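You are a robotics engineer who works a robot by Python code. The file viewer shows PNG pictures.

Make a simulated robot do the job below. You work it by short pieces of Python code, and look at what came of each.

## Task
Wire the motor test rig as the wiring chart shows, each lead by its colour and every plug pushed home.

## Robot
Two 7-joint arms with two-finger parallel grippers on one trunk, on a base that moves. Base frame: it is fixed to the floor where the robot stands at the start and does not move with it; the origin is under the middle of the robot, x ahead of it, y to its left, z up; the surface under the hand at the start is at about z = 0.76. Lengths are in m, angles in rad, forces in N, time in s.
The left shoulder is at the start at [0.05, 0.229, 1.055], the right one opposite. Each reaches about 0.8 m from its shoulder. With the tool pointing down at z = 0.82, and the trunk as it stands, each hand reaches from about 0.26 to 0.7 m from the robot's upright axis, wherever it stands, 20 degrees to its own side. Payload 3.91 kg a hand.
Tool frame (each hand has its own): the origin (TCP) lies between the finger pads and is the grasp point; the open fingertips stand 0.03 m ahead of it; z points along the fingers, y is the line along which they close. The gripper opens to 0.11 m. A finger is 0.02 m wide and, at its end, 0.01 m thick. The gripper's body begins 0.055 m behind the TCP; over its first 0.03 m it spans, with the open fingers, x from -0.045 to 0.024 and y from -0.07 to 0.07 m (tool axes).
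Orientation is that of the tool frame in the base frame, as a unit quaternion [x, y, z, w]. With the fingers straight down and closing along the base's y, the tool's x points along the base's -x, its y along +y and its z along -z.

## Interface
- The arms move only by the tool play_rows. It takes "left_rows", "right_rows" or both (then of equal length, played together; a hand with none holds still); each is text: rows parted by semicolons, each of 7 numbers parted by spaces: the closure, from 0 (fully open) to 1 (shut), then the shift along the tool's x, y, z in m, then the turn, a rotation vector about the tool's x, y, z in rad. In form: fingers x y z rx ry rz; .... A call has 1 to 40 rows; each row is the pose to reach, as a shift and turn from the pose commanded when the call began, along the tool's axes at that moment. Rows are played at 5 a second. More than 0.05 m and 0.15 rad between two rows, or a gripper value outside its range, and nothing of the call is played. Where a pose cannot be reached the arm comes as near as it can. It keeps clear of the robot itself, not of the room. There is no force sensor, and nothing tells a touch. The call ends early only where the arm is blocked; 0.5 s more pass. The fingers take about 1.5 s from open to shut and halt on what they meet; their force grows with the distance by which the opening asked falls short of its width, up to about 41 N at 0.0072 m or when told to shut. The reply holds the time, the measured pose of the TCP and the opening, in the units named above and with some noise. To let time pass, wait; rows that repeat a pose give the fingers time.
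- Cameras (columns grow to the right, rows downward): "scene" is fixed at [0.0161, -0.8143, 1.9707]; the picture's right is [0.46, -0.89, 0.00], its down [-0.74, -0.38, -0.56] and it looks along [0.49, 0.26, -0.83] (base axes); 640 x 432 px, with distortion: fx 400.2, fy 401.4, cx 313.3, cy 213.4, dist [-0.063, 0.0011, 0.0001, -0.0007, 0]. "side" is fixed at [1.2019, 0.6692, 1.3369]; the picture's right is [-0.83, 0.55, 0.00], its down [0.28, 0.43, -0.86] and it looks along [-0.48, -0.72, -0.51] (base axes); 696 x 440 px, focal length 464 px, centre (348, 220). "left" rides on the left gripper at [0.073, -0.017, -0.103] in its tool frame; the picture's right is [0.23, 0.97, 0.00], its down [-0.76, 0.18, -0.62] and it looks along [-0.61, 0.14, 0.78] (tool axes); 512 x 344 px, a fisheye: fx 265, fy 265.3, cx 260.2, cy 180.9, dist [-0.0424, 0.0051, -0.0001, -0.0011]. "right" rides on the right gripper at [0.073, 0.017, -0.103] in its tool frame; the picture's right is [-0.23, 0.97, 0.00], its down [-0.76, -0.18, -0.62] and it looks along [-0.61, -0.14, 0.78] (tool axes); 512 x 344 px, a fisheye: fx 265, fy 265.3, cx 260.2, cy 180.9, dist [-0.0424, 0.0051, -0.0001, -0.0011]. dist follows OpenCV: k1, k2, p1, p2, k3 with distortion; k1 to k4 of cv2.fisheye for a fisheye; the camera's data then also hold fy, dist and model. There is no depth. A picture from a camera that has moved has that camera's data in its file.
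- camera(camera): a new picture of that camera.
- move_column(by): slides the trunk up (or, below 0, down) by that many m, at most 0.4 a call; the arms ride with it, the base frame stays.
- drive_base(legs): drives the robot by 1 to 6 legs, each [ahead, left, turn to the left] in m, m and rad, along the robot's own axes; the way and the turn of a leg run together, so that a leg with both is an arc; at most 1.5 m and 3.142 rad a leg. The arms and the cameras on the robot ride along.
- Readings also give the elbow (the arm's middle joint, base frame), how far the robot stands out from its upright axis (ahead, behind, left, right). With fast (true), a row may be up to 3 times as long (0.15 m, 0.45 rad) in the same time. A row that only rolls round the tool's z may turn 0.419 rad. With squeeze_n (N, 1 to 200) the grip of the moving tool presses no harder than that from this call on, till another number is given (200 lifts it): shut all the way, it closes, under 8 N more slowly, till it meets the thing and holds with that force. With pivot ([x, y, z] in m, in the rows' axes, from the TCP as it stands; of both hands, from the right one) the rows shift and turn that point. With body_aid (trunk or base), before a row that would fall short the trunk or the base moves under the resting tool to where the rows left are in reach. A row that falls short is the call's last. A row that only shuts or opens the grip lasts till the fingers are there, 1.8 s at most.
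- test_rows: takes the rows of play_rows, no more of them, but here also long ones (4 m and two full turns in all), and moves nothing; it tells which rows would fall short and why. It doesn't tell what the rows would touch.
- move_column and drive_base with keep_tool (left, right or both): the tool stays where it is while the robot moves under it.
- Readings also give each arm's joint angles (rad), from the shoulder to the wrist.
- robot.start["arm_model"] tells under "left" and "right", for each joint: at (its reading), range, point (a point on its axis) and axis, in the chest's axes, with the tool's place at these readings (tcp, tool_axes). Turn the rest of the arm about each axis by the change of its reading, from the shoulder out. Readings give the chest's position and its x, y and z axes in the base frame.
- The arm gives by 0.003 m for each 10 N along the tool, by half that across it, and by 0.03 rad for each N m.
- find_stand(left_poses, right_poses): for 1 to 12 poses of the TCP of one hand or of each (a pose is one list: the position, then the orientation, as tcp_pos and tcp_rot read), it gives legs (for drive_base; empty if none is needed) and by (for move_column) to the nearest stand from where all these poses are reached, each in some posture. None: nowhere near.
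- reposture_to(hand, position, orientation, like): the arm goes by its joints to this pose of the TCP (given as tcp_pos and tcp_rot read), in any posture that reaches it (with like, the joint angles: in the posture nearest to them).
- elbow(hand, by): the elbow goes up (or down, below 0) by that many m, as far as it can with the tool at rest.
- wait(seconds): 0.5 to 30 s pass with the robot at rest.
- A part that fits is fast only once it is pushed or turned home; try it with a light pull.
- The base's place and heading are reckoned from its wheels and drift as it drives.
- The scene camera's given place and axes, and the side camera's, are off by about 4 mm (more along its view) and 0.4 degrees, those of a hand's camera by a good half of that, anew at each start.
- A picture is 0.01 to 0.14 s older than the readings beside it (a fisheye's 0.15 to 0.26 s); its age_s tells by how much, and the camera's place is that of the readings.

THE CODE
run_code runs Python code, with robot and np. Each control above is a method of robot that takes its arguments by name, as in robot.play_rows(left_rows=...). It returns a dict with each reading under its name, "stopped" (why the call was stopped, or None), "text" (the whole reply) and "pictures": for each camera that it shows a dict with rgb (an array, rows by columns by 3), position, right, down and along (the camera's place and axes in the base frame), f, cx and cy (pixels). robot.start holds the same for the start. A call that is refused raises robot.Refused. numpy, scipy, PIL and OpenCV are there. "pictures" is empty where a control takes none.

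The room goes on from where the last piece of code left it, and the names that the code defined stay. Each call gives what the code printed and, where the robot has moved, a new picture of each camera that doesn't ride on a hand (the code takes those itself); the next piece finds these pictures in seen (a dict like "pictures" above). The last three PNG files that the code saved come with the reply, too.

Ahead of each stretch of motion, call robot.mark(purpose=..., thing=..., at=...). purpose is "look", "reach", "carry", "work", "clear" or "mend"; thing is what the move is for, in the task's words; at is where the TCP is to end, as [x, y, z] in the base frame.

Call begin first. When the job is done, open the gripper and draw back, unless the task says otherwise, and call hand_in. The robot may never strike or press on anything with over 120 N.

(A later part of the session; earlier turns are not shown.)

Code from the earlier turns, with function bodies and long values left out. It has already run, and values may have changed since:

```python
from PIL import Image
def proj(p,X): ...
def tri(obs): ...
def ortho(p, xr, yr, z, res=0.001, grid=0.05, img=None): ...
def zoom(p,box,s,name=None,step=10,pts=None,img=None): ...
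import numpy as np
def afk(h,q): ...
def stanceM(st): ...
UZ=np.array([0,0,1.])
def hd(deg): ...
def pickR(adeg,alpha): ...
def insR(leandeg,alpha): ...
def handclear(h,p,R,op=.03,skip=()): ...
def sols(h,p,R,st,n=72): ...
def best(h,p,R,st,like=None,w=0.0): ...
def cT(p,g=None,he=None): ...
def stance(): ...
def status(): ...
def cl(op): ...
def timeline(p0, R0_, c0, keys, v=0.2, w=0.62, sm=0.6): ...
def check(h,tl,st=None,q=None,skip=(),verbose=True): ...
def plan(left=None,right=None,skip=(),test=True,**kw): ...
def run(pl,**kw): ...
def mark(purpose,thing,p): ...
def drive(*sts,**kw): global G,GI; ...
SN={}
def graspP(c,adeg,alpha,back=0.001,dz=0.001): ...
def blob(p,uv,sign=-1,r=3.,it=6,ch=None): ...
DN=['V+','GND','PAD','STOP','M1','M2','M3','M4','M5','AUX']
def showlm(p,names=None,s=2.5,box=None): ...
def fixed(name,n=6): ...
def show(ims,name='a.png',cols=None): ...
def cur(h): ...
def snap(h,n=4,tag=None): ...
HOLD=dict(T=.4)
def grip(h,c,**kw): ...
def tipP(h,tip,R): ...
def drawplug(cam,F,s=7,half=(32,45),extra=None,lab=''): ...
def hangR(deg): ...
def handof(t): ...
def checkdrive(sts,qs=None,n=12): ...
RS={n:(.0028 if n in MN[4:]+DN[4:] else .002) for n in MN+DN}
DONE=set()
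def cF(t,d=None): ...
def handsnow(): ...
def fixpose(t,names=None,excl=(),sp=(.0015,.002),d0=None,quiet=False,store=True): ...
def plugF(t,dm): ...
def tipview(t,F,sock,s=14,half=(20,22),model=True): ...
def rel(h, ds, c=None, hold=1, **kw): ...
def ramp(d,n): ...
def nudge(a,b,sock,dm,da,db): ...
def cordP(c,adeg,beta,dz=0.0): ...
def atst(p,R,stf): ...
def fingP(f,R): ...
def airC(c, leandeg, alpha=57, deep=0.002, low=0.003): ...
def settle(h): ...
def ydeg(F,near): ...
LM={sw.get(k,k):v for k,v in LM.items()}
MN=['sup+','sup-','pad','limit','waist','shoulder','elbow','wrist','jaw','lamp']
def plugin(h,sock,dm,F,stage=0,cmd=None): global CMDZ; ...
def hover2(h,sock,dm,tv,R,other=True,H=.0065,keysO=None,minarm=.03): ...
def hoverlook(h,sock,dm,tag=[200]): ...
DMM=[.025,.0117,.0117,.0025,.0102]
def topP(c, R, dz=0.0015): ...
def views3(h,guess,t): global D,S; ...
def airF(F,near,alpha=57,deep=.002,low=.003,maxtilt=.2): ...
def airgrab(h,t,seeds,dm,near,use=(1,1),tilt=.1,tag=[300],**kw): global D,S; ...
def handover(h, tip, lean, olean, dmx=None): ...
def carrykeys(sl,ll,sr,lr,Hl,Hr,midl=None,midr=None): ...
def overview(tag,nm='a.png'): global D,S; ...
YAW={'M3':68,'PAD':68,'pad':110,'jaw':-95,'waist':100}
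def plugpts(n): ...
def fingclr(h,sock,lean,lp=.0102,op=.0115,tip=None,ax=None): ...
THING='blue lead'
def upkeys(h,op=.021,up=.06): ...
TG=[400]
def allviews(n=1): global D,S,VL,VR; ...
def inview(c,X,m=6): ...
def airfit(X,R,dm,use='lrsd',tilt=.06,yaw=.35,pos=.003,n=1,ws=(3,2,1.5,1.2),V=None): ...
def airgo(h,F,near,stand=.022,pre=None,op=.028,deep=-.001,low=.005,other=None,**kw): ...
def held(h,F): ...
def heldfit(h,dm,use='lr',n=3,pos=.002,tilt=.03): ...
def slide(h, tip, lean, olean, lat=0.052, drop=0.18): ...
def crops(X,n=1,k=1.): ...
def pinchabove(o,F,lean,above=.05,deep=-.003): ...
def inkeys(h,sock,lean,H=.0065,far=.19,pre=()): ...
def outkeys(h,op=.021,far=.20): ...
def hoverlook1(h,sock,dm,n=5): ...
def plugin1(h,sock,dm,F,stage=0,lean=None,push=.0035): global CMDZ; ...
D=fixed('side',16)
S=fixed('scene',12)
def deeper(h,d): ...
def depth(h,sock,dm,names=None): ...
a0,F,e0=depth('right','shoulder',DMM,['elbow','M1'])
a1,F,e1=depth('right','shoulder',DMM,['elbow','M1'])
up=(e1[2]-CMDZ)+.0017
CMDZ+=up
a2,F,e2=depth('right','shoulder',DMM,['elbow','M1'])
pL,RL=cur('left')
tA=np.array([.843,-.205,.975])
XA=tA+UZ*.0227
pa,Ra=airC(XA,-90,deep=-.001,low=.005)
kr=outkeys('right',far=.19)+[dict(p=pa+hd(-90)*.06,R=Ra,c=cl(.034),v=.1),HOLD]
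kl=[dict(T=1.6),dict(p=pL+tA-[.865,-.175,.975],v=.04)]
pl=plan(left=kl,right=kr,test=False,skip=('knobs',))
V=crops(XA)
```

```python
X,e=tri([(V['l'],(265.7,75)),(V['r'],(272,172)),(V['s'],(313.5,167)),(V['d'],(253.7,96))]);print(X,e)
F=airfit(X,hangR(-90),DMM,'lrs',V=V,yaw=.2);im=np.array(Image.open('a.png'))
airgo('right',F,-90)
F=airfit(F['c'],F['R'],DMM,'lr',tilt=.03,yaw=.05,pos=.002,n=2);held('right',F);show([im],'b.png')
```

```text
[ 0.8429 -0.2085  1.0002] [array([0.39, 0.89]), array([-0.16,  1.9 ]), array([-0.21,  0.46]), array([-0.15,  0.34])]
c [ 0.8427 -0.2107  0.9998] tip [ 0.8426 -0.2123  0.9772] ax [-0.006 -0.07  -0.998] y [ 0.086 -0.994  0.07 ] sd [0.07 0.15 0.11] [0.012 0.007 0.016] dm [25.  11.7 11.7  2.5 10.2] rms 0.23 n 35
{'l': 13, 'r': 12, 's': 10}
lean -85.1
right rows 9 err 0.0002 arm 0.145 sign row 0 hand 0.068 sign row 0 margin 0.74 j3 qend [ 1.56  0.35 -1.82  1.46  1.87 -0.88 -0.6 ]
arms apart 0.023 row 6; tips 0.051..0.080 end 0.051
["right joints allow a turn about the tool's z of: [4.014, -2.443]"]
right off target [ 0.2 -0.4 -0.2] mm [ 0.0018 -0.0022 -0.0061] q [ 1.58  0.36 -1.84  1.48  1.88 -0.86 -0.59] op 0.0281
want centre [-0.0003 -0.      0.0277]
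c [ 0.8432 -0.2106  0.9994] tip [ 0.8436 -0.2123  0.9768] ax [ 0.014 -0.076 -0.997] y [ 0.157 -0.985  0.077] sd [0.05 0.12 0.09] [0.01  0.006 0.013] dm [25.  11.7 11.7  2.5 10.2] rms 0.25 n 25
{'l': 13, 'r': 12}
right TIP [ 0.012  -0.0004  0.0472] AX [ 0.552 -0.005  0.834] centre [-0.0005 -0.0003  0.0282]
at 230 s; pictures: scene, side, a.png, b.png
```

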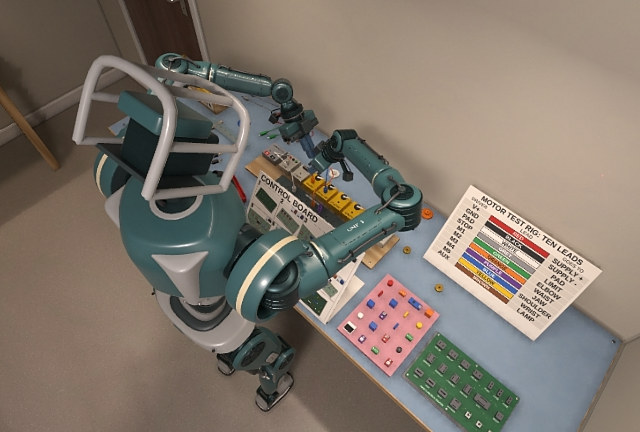

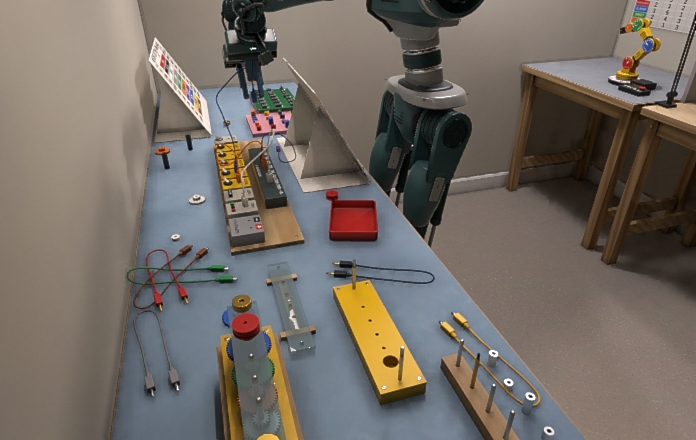

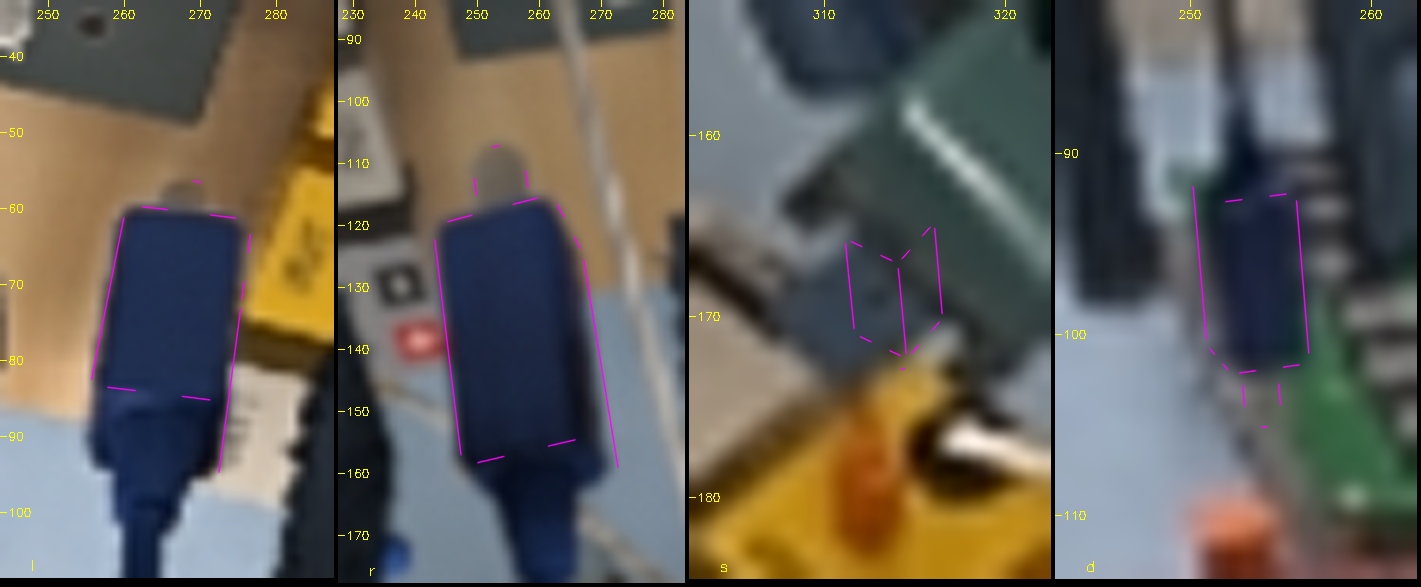

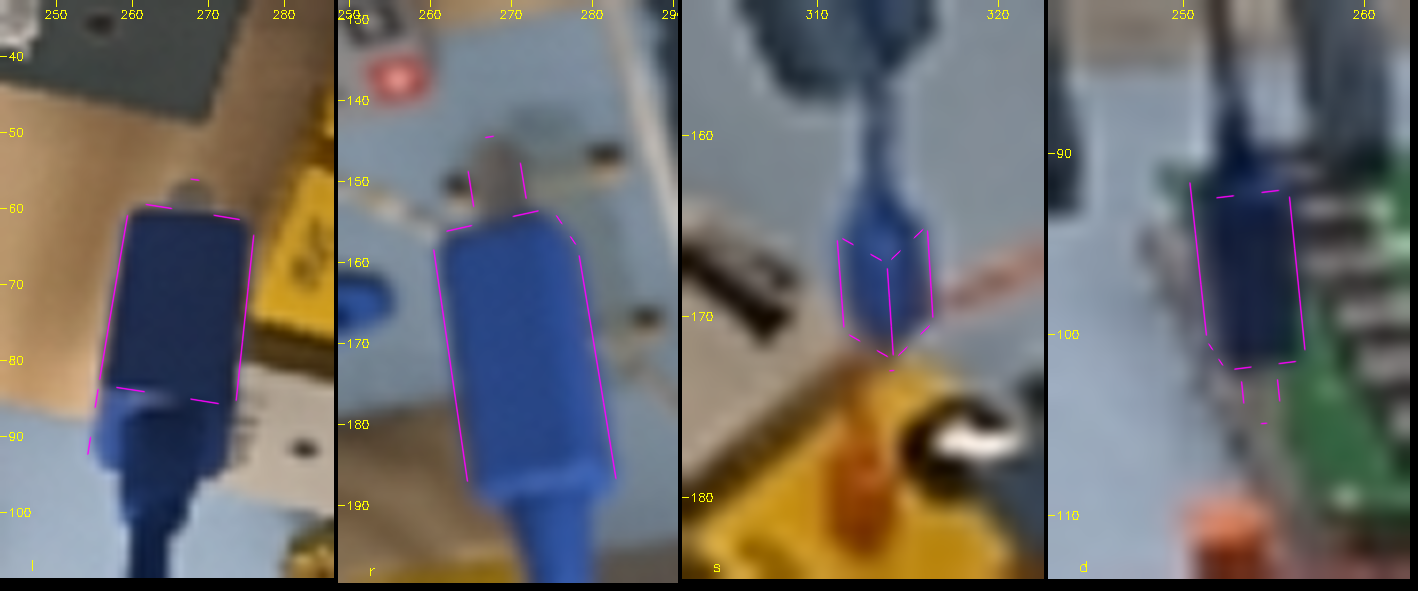

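```python
grip('right',1.0);settle('right')
F=heldfit('right',DMM);settle('right')
def watchkeys(o,sock,olean,lat=.085,z=1.04,alpha=72,du=0,opened=False):
    Ro=insR(olean,alpha);f=LM[sock]+hd(olean)*lat+[du,0,0];f[2]=z;p,R=cur(o)
    k=[] if opened else [dict(c=cl(.018),T=.4),dict(T=.3),dict(p=p-R[:,2]*.02+hd(olean)*.01,v=.07)]
    return k+[dict(p=fingP(f,Ro),R=Ro,v=.08,w=.3)]
kr,RR_=inkeys('right','M4',-68,far=.14,pre=[dict(T=1.0)])
pl=plan(left=watchkeys('left','M4',90),right=kr,test=False,skip=('knobs',))
assert pl['right']['ck']['arm']>.03 and pl['left']['ck']['err']<.002
mark('carry',THING,tipP('right',LM['M4'],RR_));run(pl)
def hoverlook2(h,sock,dm,n=6):
    V=allviews(n);a,b=(VL,VR) if h=='left' else (VR,VL);SN[a]['hands']=SN[b]['hands']=[handof(VL),handof(VR)]
    for t in(a,b):
        fixpose(t,excl=[sock]);c=cF(t);u=proj(c,LM[sock]);r=np.linalg.norm(proj(c,LM[sock]+[RS[sock],0,0])-u);bb,pk=blob(c,u,-1,r+1.2)
        print(t,'socket seen - marked px',None if bb is None else (bb-u).round(2),'pk',round(pk),'at',u.round())
    F=plugF(a,dm);print('tip-socket mm',((F['tip']-LM[sock])*1e3).round(2),'ax',F['ax'].round(3),'arm clr',[round(float(check(x,[(*cur(x),1)],verbose=False)['arm']),3) for x in('left','right')])
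    show([tipview(a,F,sock,12,(20,25)),drawplug(cF(b),F,18,(14,17),extra=LM[sock]),zoom(cF(b),boxat(cF(b),F['c']+F['ax']*.006,(14,17)),18,None,10),drawplug(V['d'],F,20,(8,15),extra=LM[sock])])
    show([zoom(S,(240,90,420,260),3.4,None,20),zoom(D,(185,60,345,250),3.1,None,20),zoom(SN[VL],(70,0,450,240),1.6,None,50),zoom(SN[VR],(70,0,450,240),1.6,None,50)],'b.png',2)
    return a,b,F
def boxat(c,X,half):
    u=proj(c,X);H,W=c['rgb'].shape[:2];x0=int(np.clip(u[0]-half[0],0,W-2*half[0]));y0=int(np.clip(u[1]-half[1],0,H-2*half[1]));return (x0,y0,x0+2*half[0],y0+2*half[1])
a,b,F=hoverlook2('right','M4',DMM)
```

```text
right opening 0.0107 t 231.1
c [ 0.8426 -0.2106  0.9995] tip [ 0.8429 -0.2123  0.9768] ax [ 0.014 -0.075 -0.997] y [-0.083  0.994 -0.076] sd [0.11 0.12 0.1 ] [0.011 0.01  0.009] dm [25.  11.7 11.7  2.5 10.2] rms 0.24 n 17
{'l': 8, 'r': 9}
right TIP [0.0119 0.0004 0.0473] AX [ 0.551 -0.006  0.834] centre [-0.0006  0.0005  0.0283]
left rows 24 err 0.0002 arm 0.186 sign row 0 hand 0.100 sign row 12 margin 0.58 j3 qend [ 1.82  0.51 -1.99  1.61  2.   -1.03 -0.72]
right rows 24 err 0.0001 arm 0.039 sign row 20 hand 0.040 driver row 21 margin 0.73 j3 qend [ 1.17  0.37 -1.77  1.11  2.02 -0.9  -1.41]
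arms apart 0.023 row 2; tips 0.051..0.229 end 0.229
["left joints allow a turn about the tool's z of: [2.269, -4.014]", "right joints allow a turn about the tool's z of: [4.712, -1.571]"]
left off target [ 0.1 -0.1  0.5] mm [ 0.001  -0.0043  0.0002] q [ 1.8   0.51 -1.96  1.61  1.97 -1.04 -0.7 ] op 0.0177
right off target [ 1.  -1.5  0.2] mm [-0.0033  0.0017  0.004 ] q [ 1.16  0.37 -1.75  1.1   2.   -0.91 -1.41] op 0.0107
R415 fix [0.1 1.4 0.9 0.3 0.3 1.2] {'elbow': 0.11, 'wrist': 0.07, 'M5': 0.05, 'AUX': 0.04}
R415 socket seen - marked px [-0.14  0.15] pk 27 at [254.  98.]
L415 fix [-0.5  0.7 -0.2  0.1  0.2  0.4] {'elbow': 0.08, 'wrist': 0.07}
L415 socket seen - marked px [5.71 3.87] pk 8 at [258.  57.]
tip-socket mm [ 0.9  -0.32  7.65] ax [-0.002 -0.003 -1.   ] arm clr [0.195, 0.038]
at 236 s; pictures: scene, side, a.png, b.png
```

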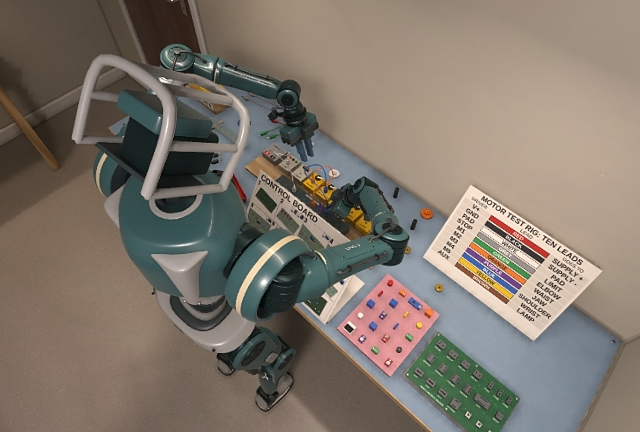

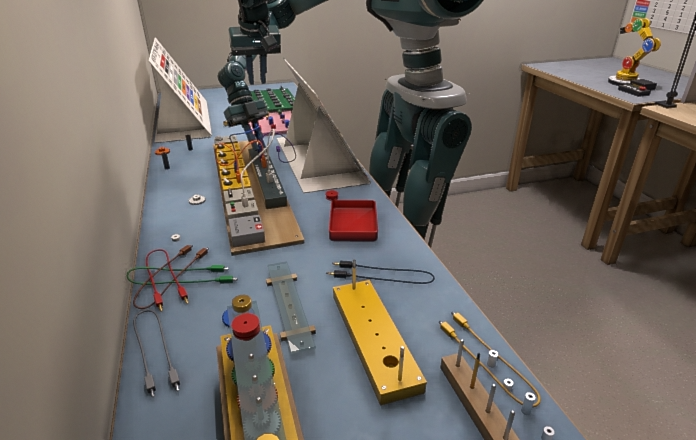

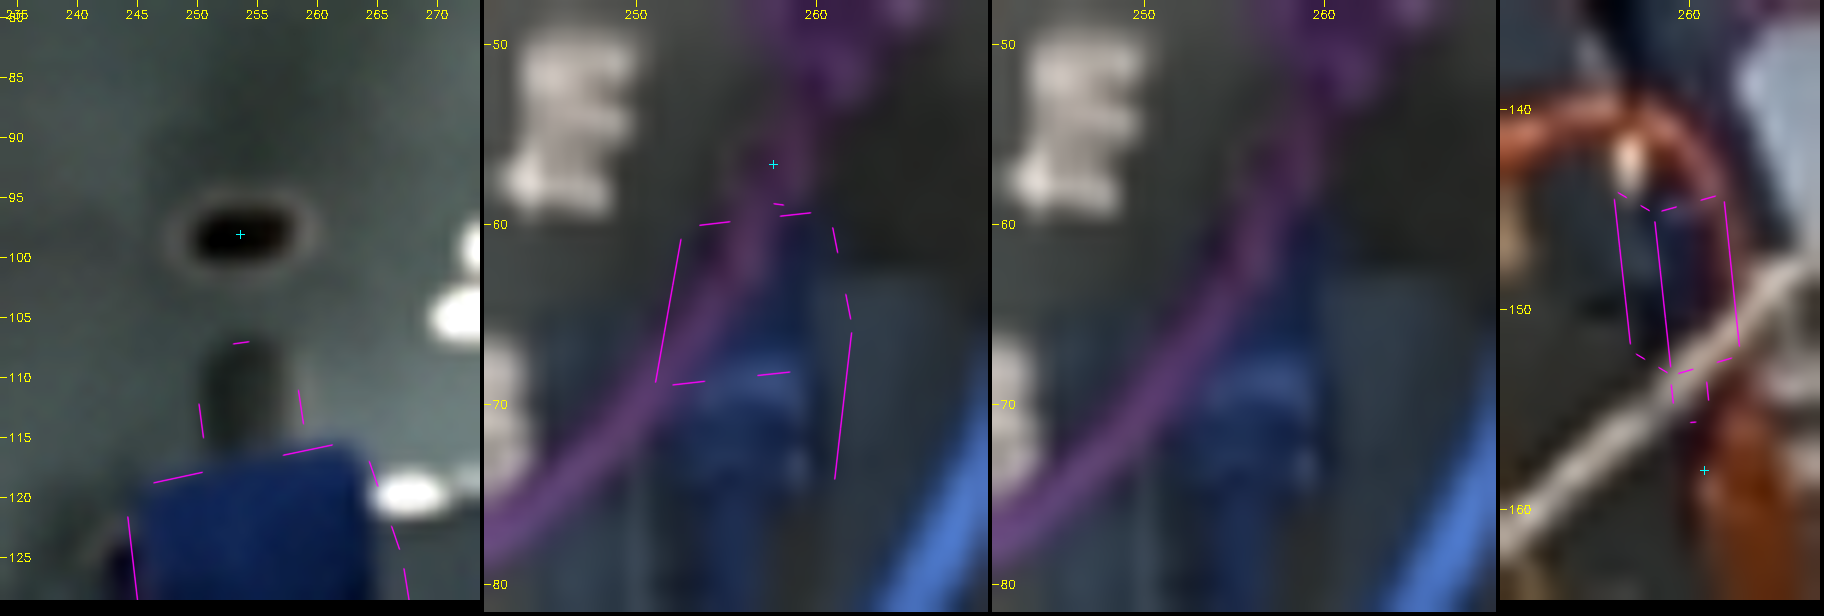

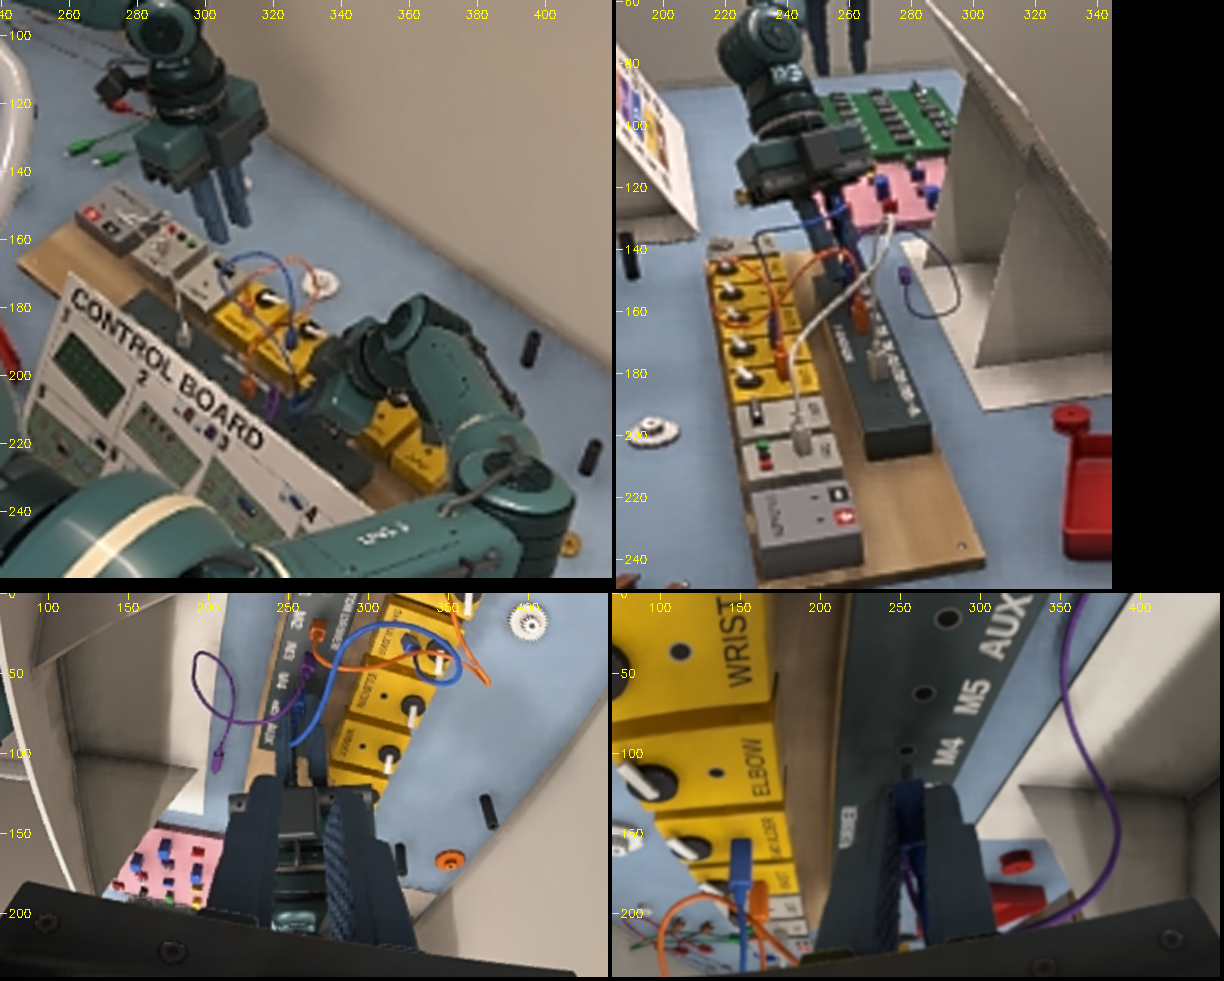

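```python
F=nudge(a,b,'M4',DMM,(0.15,-0.1),(-0.1,-0.5))
a,F,ok=plugin1('right','M4',DMM,F)
```

```text
shift [-0.27  0.55 -0.42] [array([ 0.04, -0.  ]), array([0.02, 0.  ])] tip-socket [0.63 0.23 7.22]
right moved [ -0.6   1.1 -12.2] asked [ -0.6  -0.2 -12.7] op 0.0107 t 237.8
R416 fix [ 0.1  0.6  2.   0.5 -0.2  0.9] {'elbow': 0.11, 'wrist': 0.04, 'M5': 0.11, 'AUX': 0.06}
entered tip-socket mm [-0.04  0.72 -3.88] ax [-0.003  0.    -1.   ]
right moved [ 1.3  0.4 -4.9] asked [ 0.  -0.4 -9.8] op 0.0107 t 239.1
R417 fix [-1.5 -0.   0.6  0.  -0.1  1.4] {'elbow': 0.21, 'wrist': 0.11, 'M5': 0.08, 'AUX': 0.08}
home tip-socket mm [ -0.1    0.78 -10.07] ax [-0.     0.007 -1.   ]
right moved [-0.2  0.3  0.2] asked [0. 0. 7.] op 0.0107 t 240.2
R418 fix [-1.5 -0.   0.5 -0.2 -0.   1.2] {'elbow': 0.18, 'wrist': 0.11, 'M5': 0.08, 'AUX': 0.09}
pulled tip-socket mm [ -0.15   0.67 -10.07] ax [ 0.003 -0.    -1.   ]
HOLDS
at 240 s; pictures: scene, side, a.png
```

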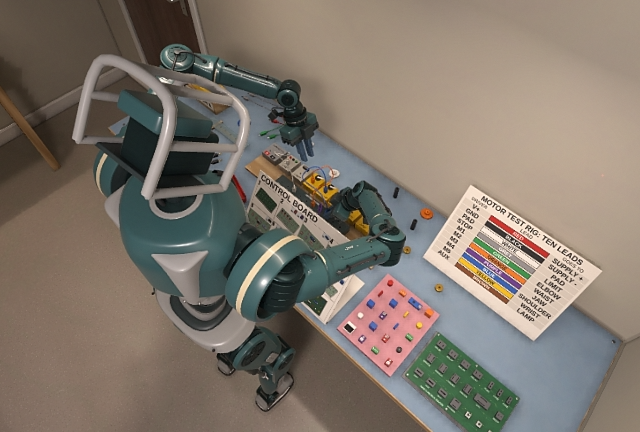

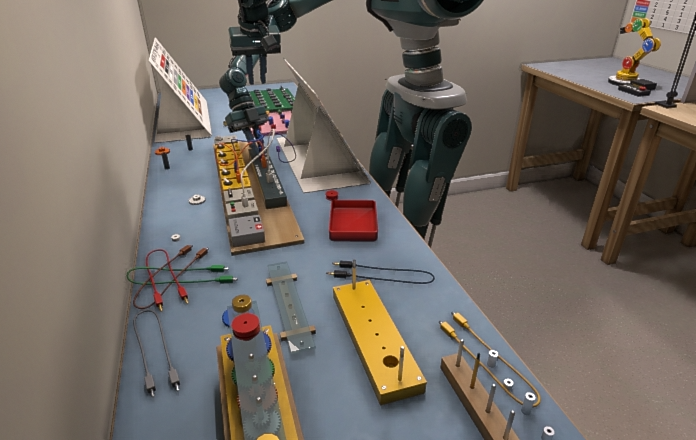

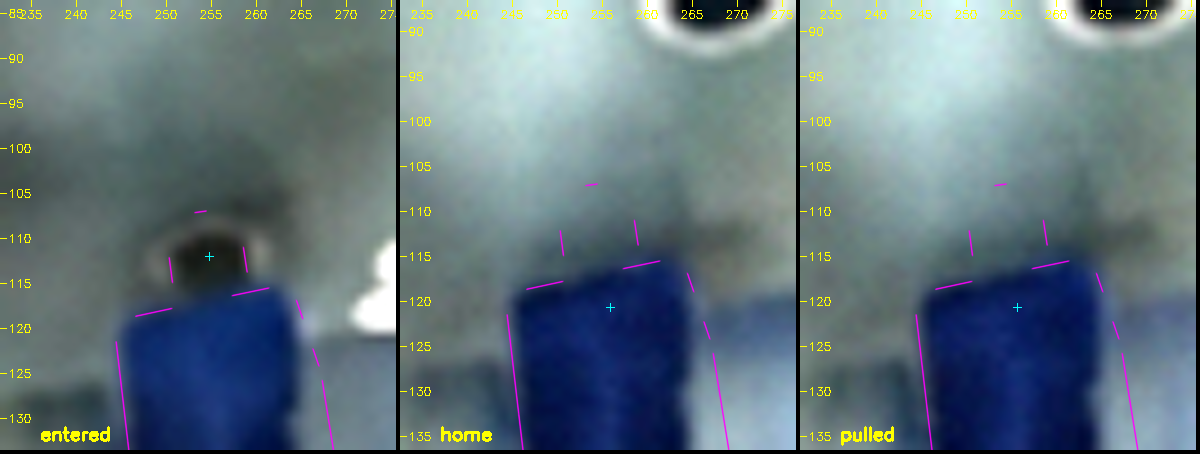

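```python
YAW['M4']=-68
D=fixed('side',10);S=fixed('scene',6)
show([ortho(D,(.9,1.18),(0.0,.52),.762,.0004,.02)],'a.png',1)
show([ortho(D,(.53,.84),(.15,.72),.762,.0004,.02)],'b.png',1)
```

```text
at 240 s; pictures: a.png, b.png
```

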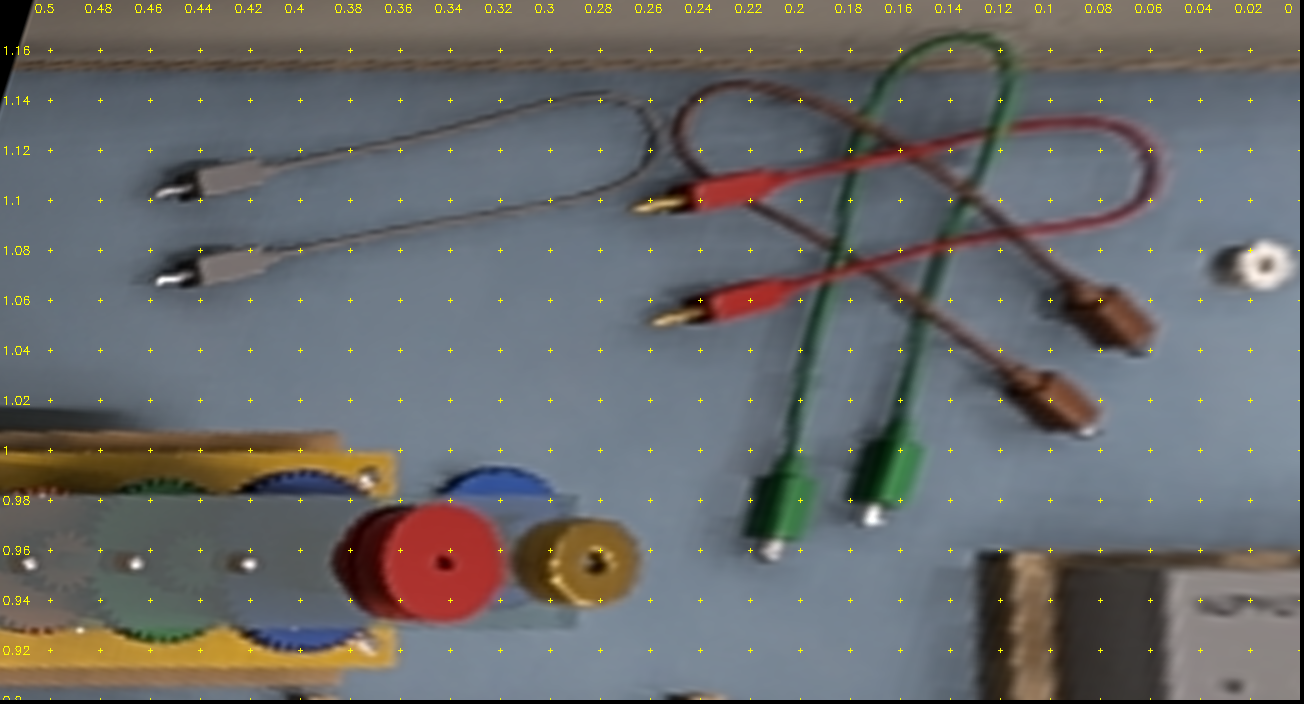

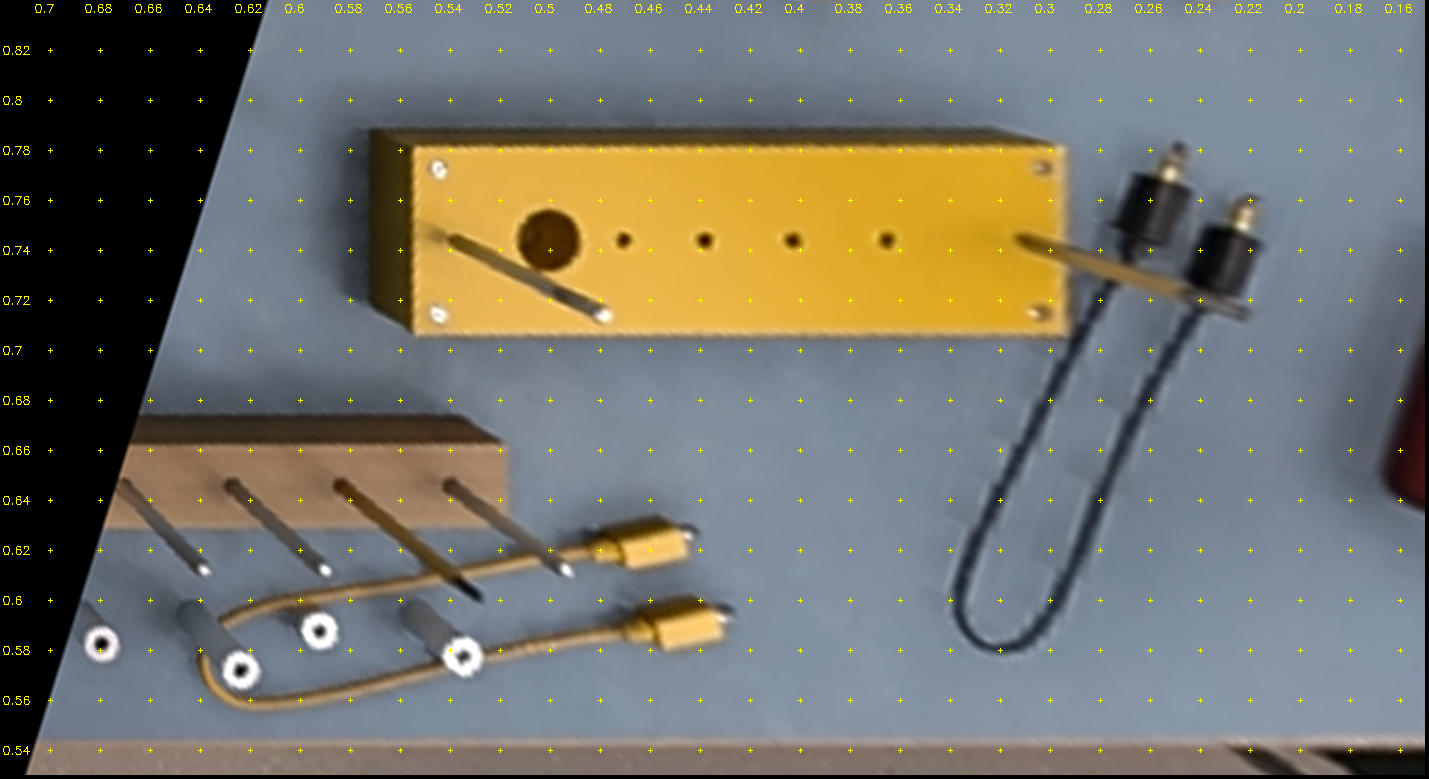

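```python
cG=np.array([1.085,.371])
for h0,u0 in((.08,.356),(.3,.345),(.5,.335),(.7,.33)):
  for ad in(65,75,90):
    for be in(48,55):
      pc,Rc=cordP(cG,ad,be);W=pc-Rc[:,2]*.19;out=[]
      v0=min(.42-.25*(h0-.08),W[1]-.05*np.sin(h0)+.229*np.cos(h0)-.05)
      for dz in(-.12,-.16,-.2,-.25):
        r=best('right',pc,Rc,(u0,v0,h0,1.274+dz))
        if r is not None and r[1]>.3: out=(dz,r[0].round(2),'mg %.2f clr %.3f'%(r[1],r[2]));break
      print(h0,round(v0,2),ad,be,out,np.round(handclear('right',pc,Rc,.025,('table',))[0],3))
```

```text
0.08 0.4 65 48 (-0.25, array([ 1.42,  0.18, -1.75,  0.38,  2.5 , -0.91,  1.93]), 'mg 0.34 clr 0.090') 0.032
0.08 0.39 65 55 (-0.25, array([ 1.33,  0.22, -1.48,  0.45,  2.35, -0.85,  1.88]), 'mg 0.42 clr 0.081') 0.022
0.08 0.39 75 48 [] 0.022
0.08 0.38 75 55 [] 0.025
0.08 0.39 90 48 [] 0.007
0.08 0.37 90 55 [] 0.007
0.3 0.36 65 48 (-0.16, array([ 1.22,  0.45, -1.57,  0.57,  2.36, -0.71,  1.93]), 'mg 0.50 clr 0.090') 0.032
0.3 0.36 65 55 (-0.16, array([ 1.1 ,  0.47, -1.29,  0.59,  2.27, -0.71,  1.82]), 'mg 0.56 clr 0.081') 0.022
0.3 0.36 75 48 (-0.25, array([ 1.37,  0.47, -1.51,  0.56,  2.3 , -0.98,  1.91]), 'mg 0.53 clr 0.065') 0.022
0.3 0.36 75 55 (-0.25, array([ 1.3 ,  0.49, -1.42,  0.58,  2.36, -0.94,  1.81]), 'mg 0.50 clr 0.069') 0.025
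0.3 0.36 90 48 [] 0.007
0.3 0.35 90 55 [] 0.007
0.5 0.32 65 48 (-0.12, array([ 1.08,  0.63, -1.41,  0.68,  2.25, -0.6 ,  1.99]), 'mg 0.61 clr 0.090') 0.032
0.5 0.32 65 55 (-0.12, array([ 0.96,  0.64, -1.2 ,  0.68,  2.3 , -0.59,  1.8 ]), 'mg 0.56 clr 0.081') 0.022
0.5 0.32 75 48 (-0.16, array([ 1.15,  0.61, -1.36,  0.58,  2.27, -0.84,  1.83]), 'mg 0.54 clr 0.065') 0.022
0.5 0.32 75 55 (-0.16, array([ 1.05,  0.61, -1.16,  0.57,  2.28, -0.85,  1.7 ]), 'mg 0.53 clr 0.069') 0.025
0.5 0.32 90 48 [] 0.007
0.5 0.32 90 55 [] 0.007
0.7 0.27 65 48 (-0.12, array([ 1.07,  0.88, -1.54,  0.9 ,  2.36, -0.43,  2.08]), 'mg 0.51 clr 0.090') 0.032
0.7 0.27 65 55 (-0.12, array([ 0.84,  0.87, -1.15,  0.9 ,  2.3 , -0.44,  1.93]), 'mg 0.56 clr 0.081') 0.022
0.7 0.27 75 48 (-0.12, array([ 0.98,  0.79, -1.26,  0.68,  2.29, -0.72,  1.84]), 'mg 0.57 clr 0.065') 0.022
0.7 0.27 75 55 (-0.12, array([ 0.87,  0.77, -1.04,  0.66,  2.33, -0.74,  1.67]), 'mg 0.53 clr 0.069') 0.025
0.7 0.27 90 48 (-0.2, array([ 0.95,  0.53,  0.05,  0.55,  1.08, -1.4 ,  1.73]), 'mg 0.51 clr 0.024') 0.007
0.7 0.27 90 55 (-0.2, array([ 1.04,  0.74, -0.88,  0.49,  2.11, -1.16,  1.61]), 'mg 0.45 clr 0.024') 0.007
at 240 s; pictures: none, as the robot has not moved
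```

```python
THING='grey lead'
st=stance();sG=(.332,.31,.5,st[3]);DZ=.17;ad,be=75,52
pc,Rc=cordP(cG,ad,be)
kp=atst(pc+UZ*(DZ+.09)-hd(35)*.05,Rc,sG);print(kp['p'])
pR,RR=cur('right');pL,RL=cur('left')
kr=outkeys('right',far=.2)+[dict(p=np.array([.93,-.47,1.09]),R=pickR(0,10),c=cl(.026)),kp]
kl=[dict(T=1.),dict(p=fingP([.82,-.13,1.17],insR(90,57)),R=insR(90,57),c=cl(.036),v=.06)]
pl=plan(left=kl,right=kr,test=True,skip=('knobs',),sm=.8)
qs={h:pl[h]['ck']['Q'][-1] for h in pl};way=[(.315,.0,.28),sG]
checkdrive(way,qs)
s2=(*sG[:3],sG[3]-DZ)
for h in qs:
    p,R,_,_=afk(h,qs[h]);Rs,ts=stanceM(s2);tl=[(Rs@p+ts,Rs@R,.75)]
    if h=='right': tl=timeline(*tl[0],[dict(p=pc+UZ*.03,R=Rc),dict(p=pc)])
    check(h,tl,s2,qs[h],skip=('table',))
```

```text
[ 1.0065 -0.5646  1.0463]
left rows 38 err 0.0000 arm 0.194 sign row 0 hand 0.099 sign row 0 margin 0.60 j3 qend [ 1.91  0.83 -1.78  1.65  2.25 -1.22 -0.92]
right rows 38 err 0.0934 arm 0.026 sign row 2 hand 0.023 driver row 3 margin 0.05 j3 qend [ 1.83  0.84 -2.46  1.18  0.09  0.56 -1.58]
arms apart 0.156 row 0; tips 0.239..0.488 end 0.488
test: right hand would fall short: row 32, 33, 34, 35, 36, 37, 38 (row 32: joint 7 at its end (1 is at the shoulder); short by 0.011 m and 0.105 rad; another posture of the arm reaches the last pose; with body_aid the robot looks for a place from which the rows are in reach)
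drive worst (0.065, 'right hand', 'wall', np.float64(0.82))
left rows 1 err 0.0002 arm 0.293 rack row 0 hand 0.174 rack row 0 margin 0.61 j5 qend [ 1.91  0.83 -1.78  1.65  2.25 -1.22 -0.92]
right rows 6 err 0.0000 arm 0.067 wall row 5 hand 0.024 wall row 4 margin 0.11 j3 qend [ 1.41  0.57 -2.29  0.59  0.22  0.76 -1.69]
at 240 s; pictures: scene, side
```

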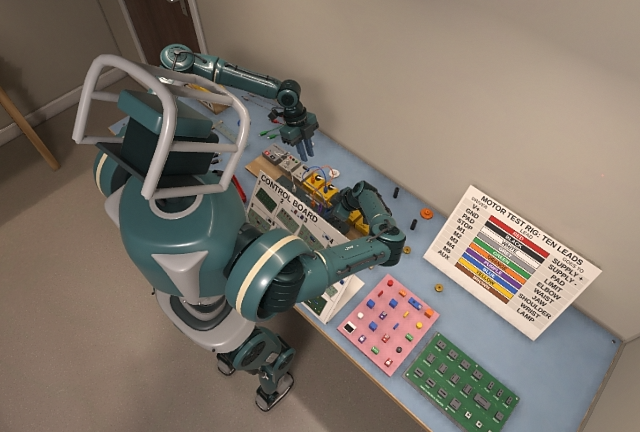

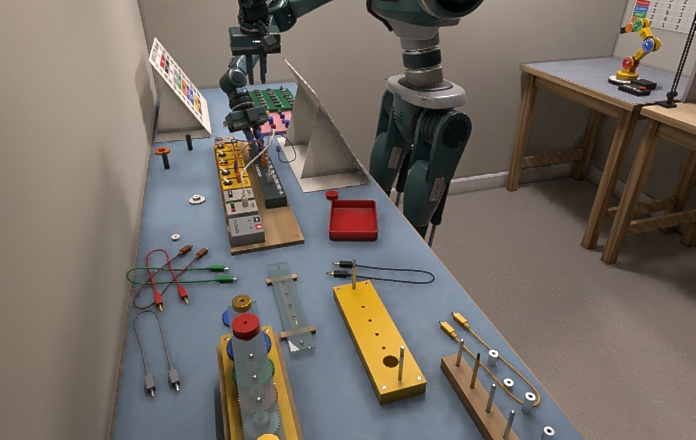

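```python
pG=np.array([1.0745,.4315])
for h0,u0 in((-.3,.345),(-.5,.335),(-.7,.33),(-.9,.33)):
  for ad in(70,80,90):
    for be in(55,):
      pc,Rc=graspP(pG,ad,be,back=.002);W=pc-Rc[:,2]*.19;out=[]
      v0=W[1]-.05*np.sin(h0)-.229*np.cos(h0)-.06
      for dz in(-.12,-.16,-.2,-.25,-.3):
        s2=(u0,v0,h0,1.274+dz);Q,m,c=sols('left',pc,Rc,s2)
        ok=(Q[:,4]>0)&(Q[:,5]<0)&(Q[:,2]<0) if len(Q) else []
        if np.any(ok):
            i=np.argmax(np.where(ok,np.minimum(m,.45)+np.minimum(c,.05)*5,-9))
            if m[i]>.25: out=(dz,Q[i].round(2),'mg %.2f clr %.3f'%(m[i],c[i]));break
      print(h0,round(v0,2),ad,be,out,handclear('left',pc,Rc,.025,('table',))[:2])
```

```text
-0.3 0.0 70 55 (-0.16, array([ 0.99,  0.59, -0.88,  0.54,  0.05, -1.27, -1.48]), 'mg 0.51 clr 0.060') (np.float64(0.028245115153791574), 'example')
-0.3 -0.01 80 55 (-0.25, array([ 1.36,  0.64, -1.65,  0.51,  0.69, -1.42, -1.37]), 'mg 0.47 clr 0.051') (np.float64(0.02589782219458253), 'bluegear')
-0.3 -0.01 90 55 [] (np.float64(0.017499999999999856), 'wall')
-0.5 0.03 70 55 (-0.12, array([ 0.74,  0.79, -0.72,  0.68,  0.07, -1.29, -1.38]), 'mg 0.64 clr 0.069') (np.float64(0.028245115153791574), 'example')
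-0.5 0.02 80 55 (-0.16, array([ 0.9 ,  0.75, -0.74,  0.52,  0.07, -1.4 , -1.38]), 'mg 0.49 clr 0.064') (np.float64(0.02589782219458253), 'bluegear')
-0.5 0.02 90 55 (-0.25, array([ 1.23,  0.81, -1.27,  0.47,  0.47, -1.58, -1.34]), 'mg 0.43 clr 0.034') (np.float64(0.017499999999999856), 'wall')
-0.7 0.06 70 55 (-0.12, array([ 0.34,  0.92, -0.27,  0.92,  0.02, -1.4 , -1.38]), 'mg 0.60 clr 0.056') (np.float64(0.028245115153791574), 'example')
-0.7 0.05 80 55 (-0.12, array([ 0.56,  0.88, -0.4 ,  0.65,  0.02, -1.42, -1.32]), 'mg 0.59 clr 0.065') (np.float64(0.02589782219458253), 'bluegear')
-0.7 0.05 90 55 (-0.16, array([ 0.79,  0.87, -0.49,  0.46,  0.03, -1.51, -1.31]), 'mg 0.43 clr 0.034') (np.float64(0.017499999999999856), 'wall')
-0.9 0.1 70 55 (-0.12, array([-0.12,  1.09, -0.06,  1.09,  0.25, -1.46, -1.2 ]), 'mg 0.55 clr 0.069') (np.float64(0.028245115153791574), 'example')
-0.9 0.09 80 55 (-0.12, array([ 0.1 ,  1.01, -0.04,  0.88,  0.13, -1.52, -1.25]), 'mg 0.48 clr 0.065') (np.float64(0.02589782219458253), 'bluegear')
-0.9 0.09 90 55 (-0.12, array([ 0.39,  0.97, -0.17,  0.57,  0.08, -1.52, -1.22]), 'mg 0.48 clr 0.034') (np.float64(0.017499999999999856), 'wall')
at 240 s; pictures: none, as the robot has not moved
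```

```python
sG=(.335,.02,-.5,st[3]);DZ=.18;ad,be=82,56
pc,Rc=graspP(pG,ad,be,back=.002)
kp=atst(pc+UZ*(DZ+.05)-hd(20)*.02,Rc,sG);kp['c']=cl(.026);print(kp['p'])
RRw=insR(-90,57)
kr=outkeys('right',far=.2)+[dict(p=fingP([.85,-.38,1.27],RRw),R=RRw,c=cl(.036),v=.14)]
kl=[dict(p=fingP([.82,.05,1.08],pickR(100,10)),R=pickR(100,10),v=.2),kp]
pl=plan(left=kl,right=kr,test=True,skip=('knobs',),sm=.8)
qs={h:pl[h]['ck']['Q'][-1] for h in pl};way=[sG]
checkdrive(way,qs)
s2=(*sG[:3],sG[3]-DZ)
for h in qs:
    p,R,_,_=afk(h,qs[h]);Rs,ts=stanceM(s2);tl=[(Rs@p+ts,Rs@R,.75)]
    if h=='left': tl=timeline(*tl[0],[dict(p=pc+UZ*.03,R=Rc),dict(p=pc)])
    check(h,tl,s2,qs[h],skip=('table',))
```

```text
[0.7469 0.4247 1.0161]
left rows 27 err 0.0002 arm 0.194 sign row 0 hand 0.099 sign row 0 margin 0.03 j3 qend [ 1.69  0.89 -2.53  0.92  1.25 -1.35 -1.  ]
right rows 27 err 0.0002 arm 0.026 sign row 2 hand 0.023 driver row 3 margin 0.59 j6 qend [ 1.98  0.8  -1.57  1.54  2.22 -1.42 -0.68]
arms apart 0.157 row 0; tips 0.245..0.877 end 0.877
test: every row is in reach
drive worst (0.046, 'left hand', 'wall', np.float64(1.0))
left rows 5 err 0.0002 arm 0.059 wall row 3 hand 0.024 bluegear row 4 margin 0.04 j3 qend [ 1.41  0.75 -2.45  0.55  1.37 -1.23 -1.11]
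right rows 1 err 0.0001 arm 0.197 sign row 0 hand 0.070 sign row 0 margin 0.59 j6 qend [ 1.98  0.8  -1.57  1.54  2.22 -1.42 -0.68]
at 240 s; pictures: scene, side
```

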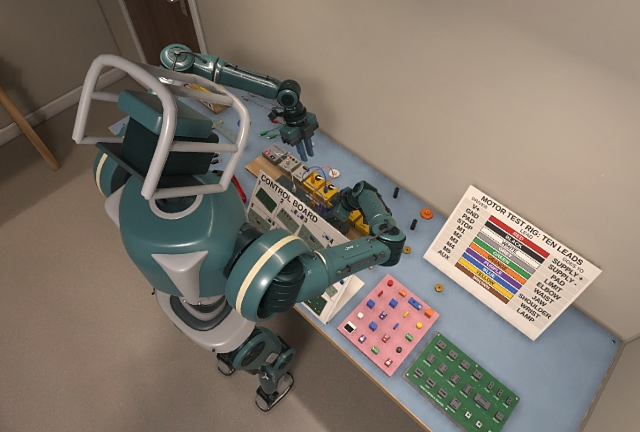

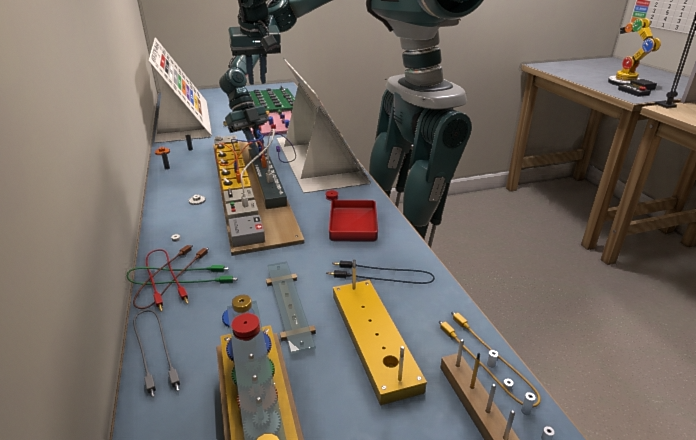

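```python
mark('clear','blue lead',pl['right']['tl'][-1][0]);run(pl)
S=fixed('scene',2);D=fixed('side',2)
def boardview(nm='a.png'):
    show([zoom(S,(250,125,400,250),5.5,None,20),zoom(D,(200,100,320,240),5,None,20)],nm)
boardview();status()
```

```text
["left joints allow a turn about the tool's z of: [1.92, -4.189]", "right joints allow a turn about the tool's z of: [4.014, -2.443]"]
left off target [0.3 0.1 1.3] mm [ 0.0027  0.0008 -0.0032] q [ 1.54  0.96 -2.16  0.91  1.01 -1.46 -1.06] op 0.0254
right off target [-0.1 -2.   0.6] mm [-0.0051  0.006   0.0066] q [ 1.97  0.8  -1.56  1.54  2.22 -1.43 -0.68] op 0.0352
t 245.8 stance [ 0.3546 -0.2887  0.0774  1.2718]
left p [0.7472 0.4247 1.0174] z [-0.349  0.753 -0.557] x [-0.235  0.505  0.831] op 0.0254 q [ 1.54  0.96 -2.16  0.91  1.01 -1.46 -1.06] armclr 0.230 post1
right p [ 0.8499 -0.3984  1.2958] z [-0.009  0.54  -0.841] x [ 0.002 -0.841 -0.54 ] op 0.0352 q [ 1.97  0.8  -1.56  1.54  2.22 -1.43 -0.68] armclr 0.259 wall
at 246 s; pictures: scene, side, a.png
```

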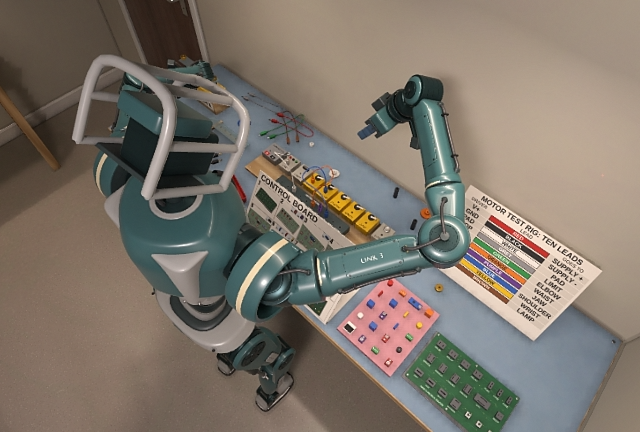

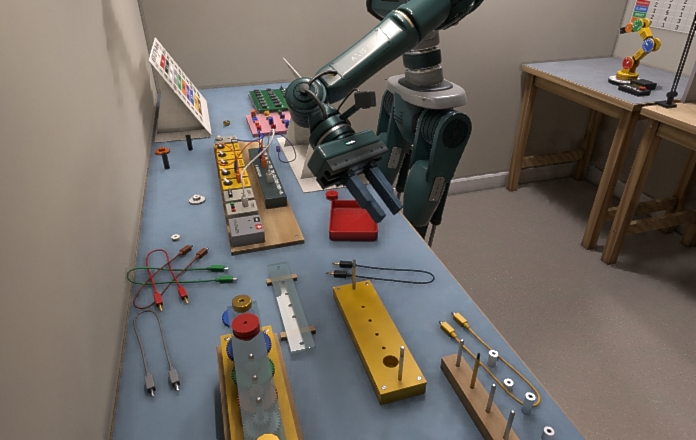

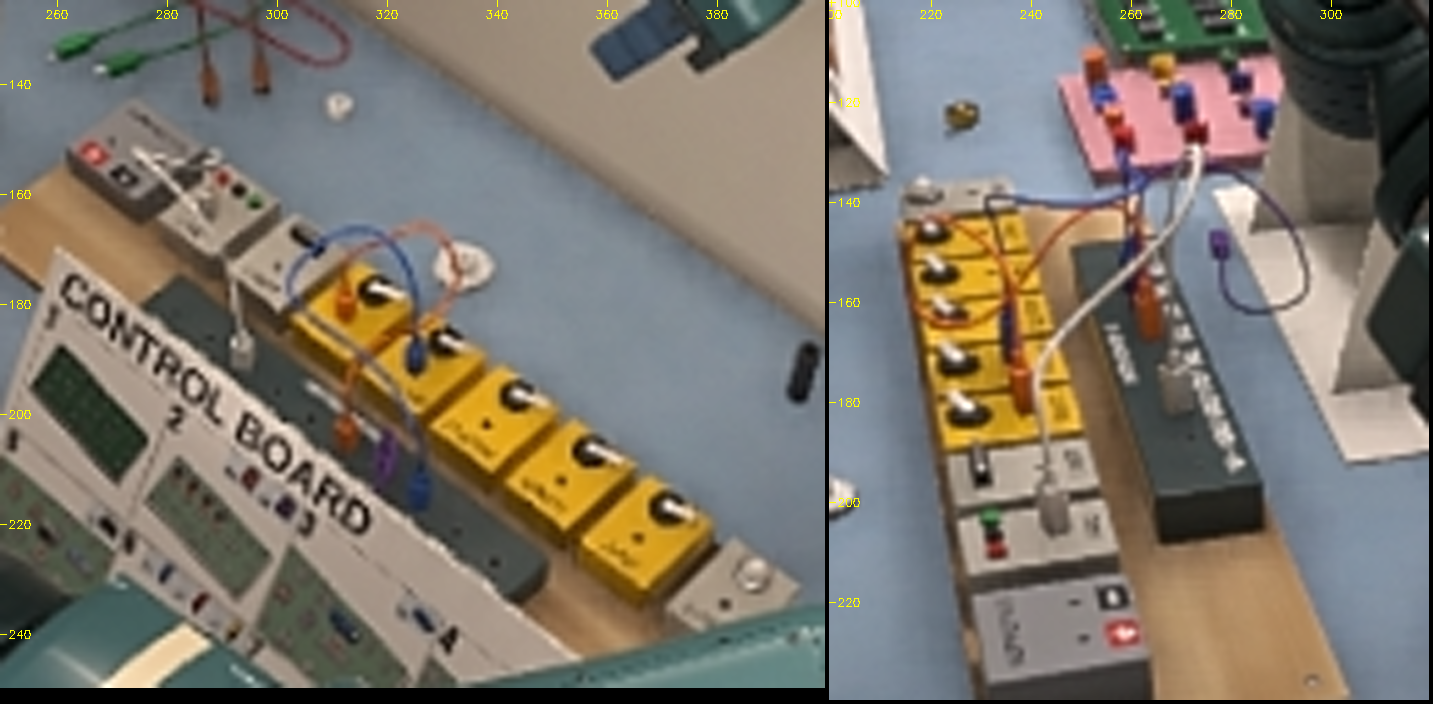

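```python
mark('reach',THING,pc)
checkdrive([sG]);drive(sG)
snap('left',3,'L52');snap('right',3,'R52');S=fixed('scene',2);D=fixed('side',2)
show([showlm(cT('R52'),MN+DN,1.8),zoom(SN['L52'],(0,0,512,260),1.8,None,50,proj(cT('L52'),np.array([[*pG,.766]])))],'a.png',1);status()
```

```text
drive worst (0.044, 'left hand', 'wall', np.float64(1.0))
STOPPED: stopped in leg 1: the robot was blocked (the scanner: something stands in the base's way); the commanded pose is now the measured one
legs [[-0.085, 0.302, -0.577]] now [ 0.3232 -0.058  -0.3486  1.2717]
t 252.7 stance [ 0.3232 -0.058  -0.3486  1.2717]
left p [0.9746 0.4271 1.0166] z [-0.005  0.831 -0.556] x [-0.003  0.556  0.831] op 0.0254 q [ 1.54  0.96 -2.16  0.91  1.01 -1.46 -1.06] armclr 0.131 wall
right p [ 0.7274 -0.3617  1.2965] z [ 0.217  0.495 -0.841] x [-0.348 -0.766 -0.54 ] op 0.0352 q [ 1.97  0.8  -1.56  1.54  2.22 -1.43 -0.68] armclr 0.357 sign
at 253 s; pictures: scene, side, a.png
```

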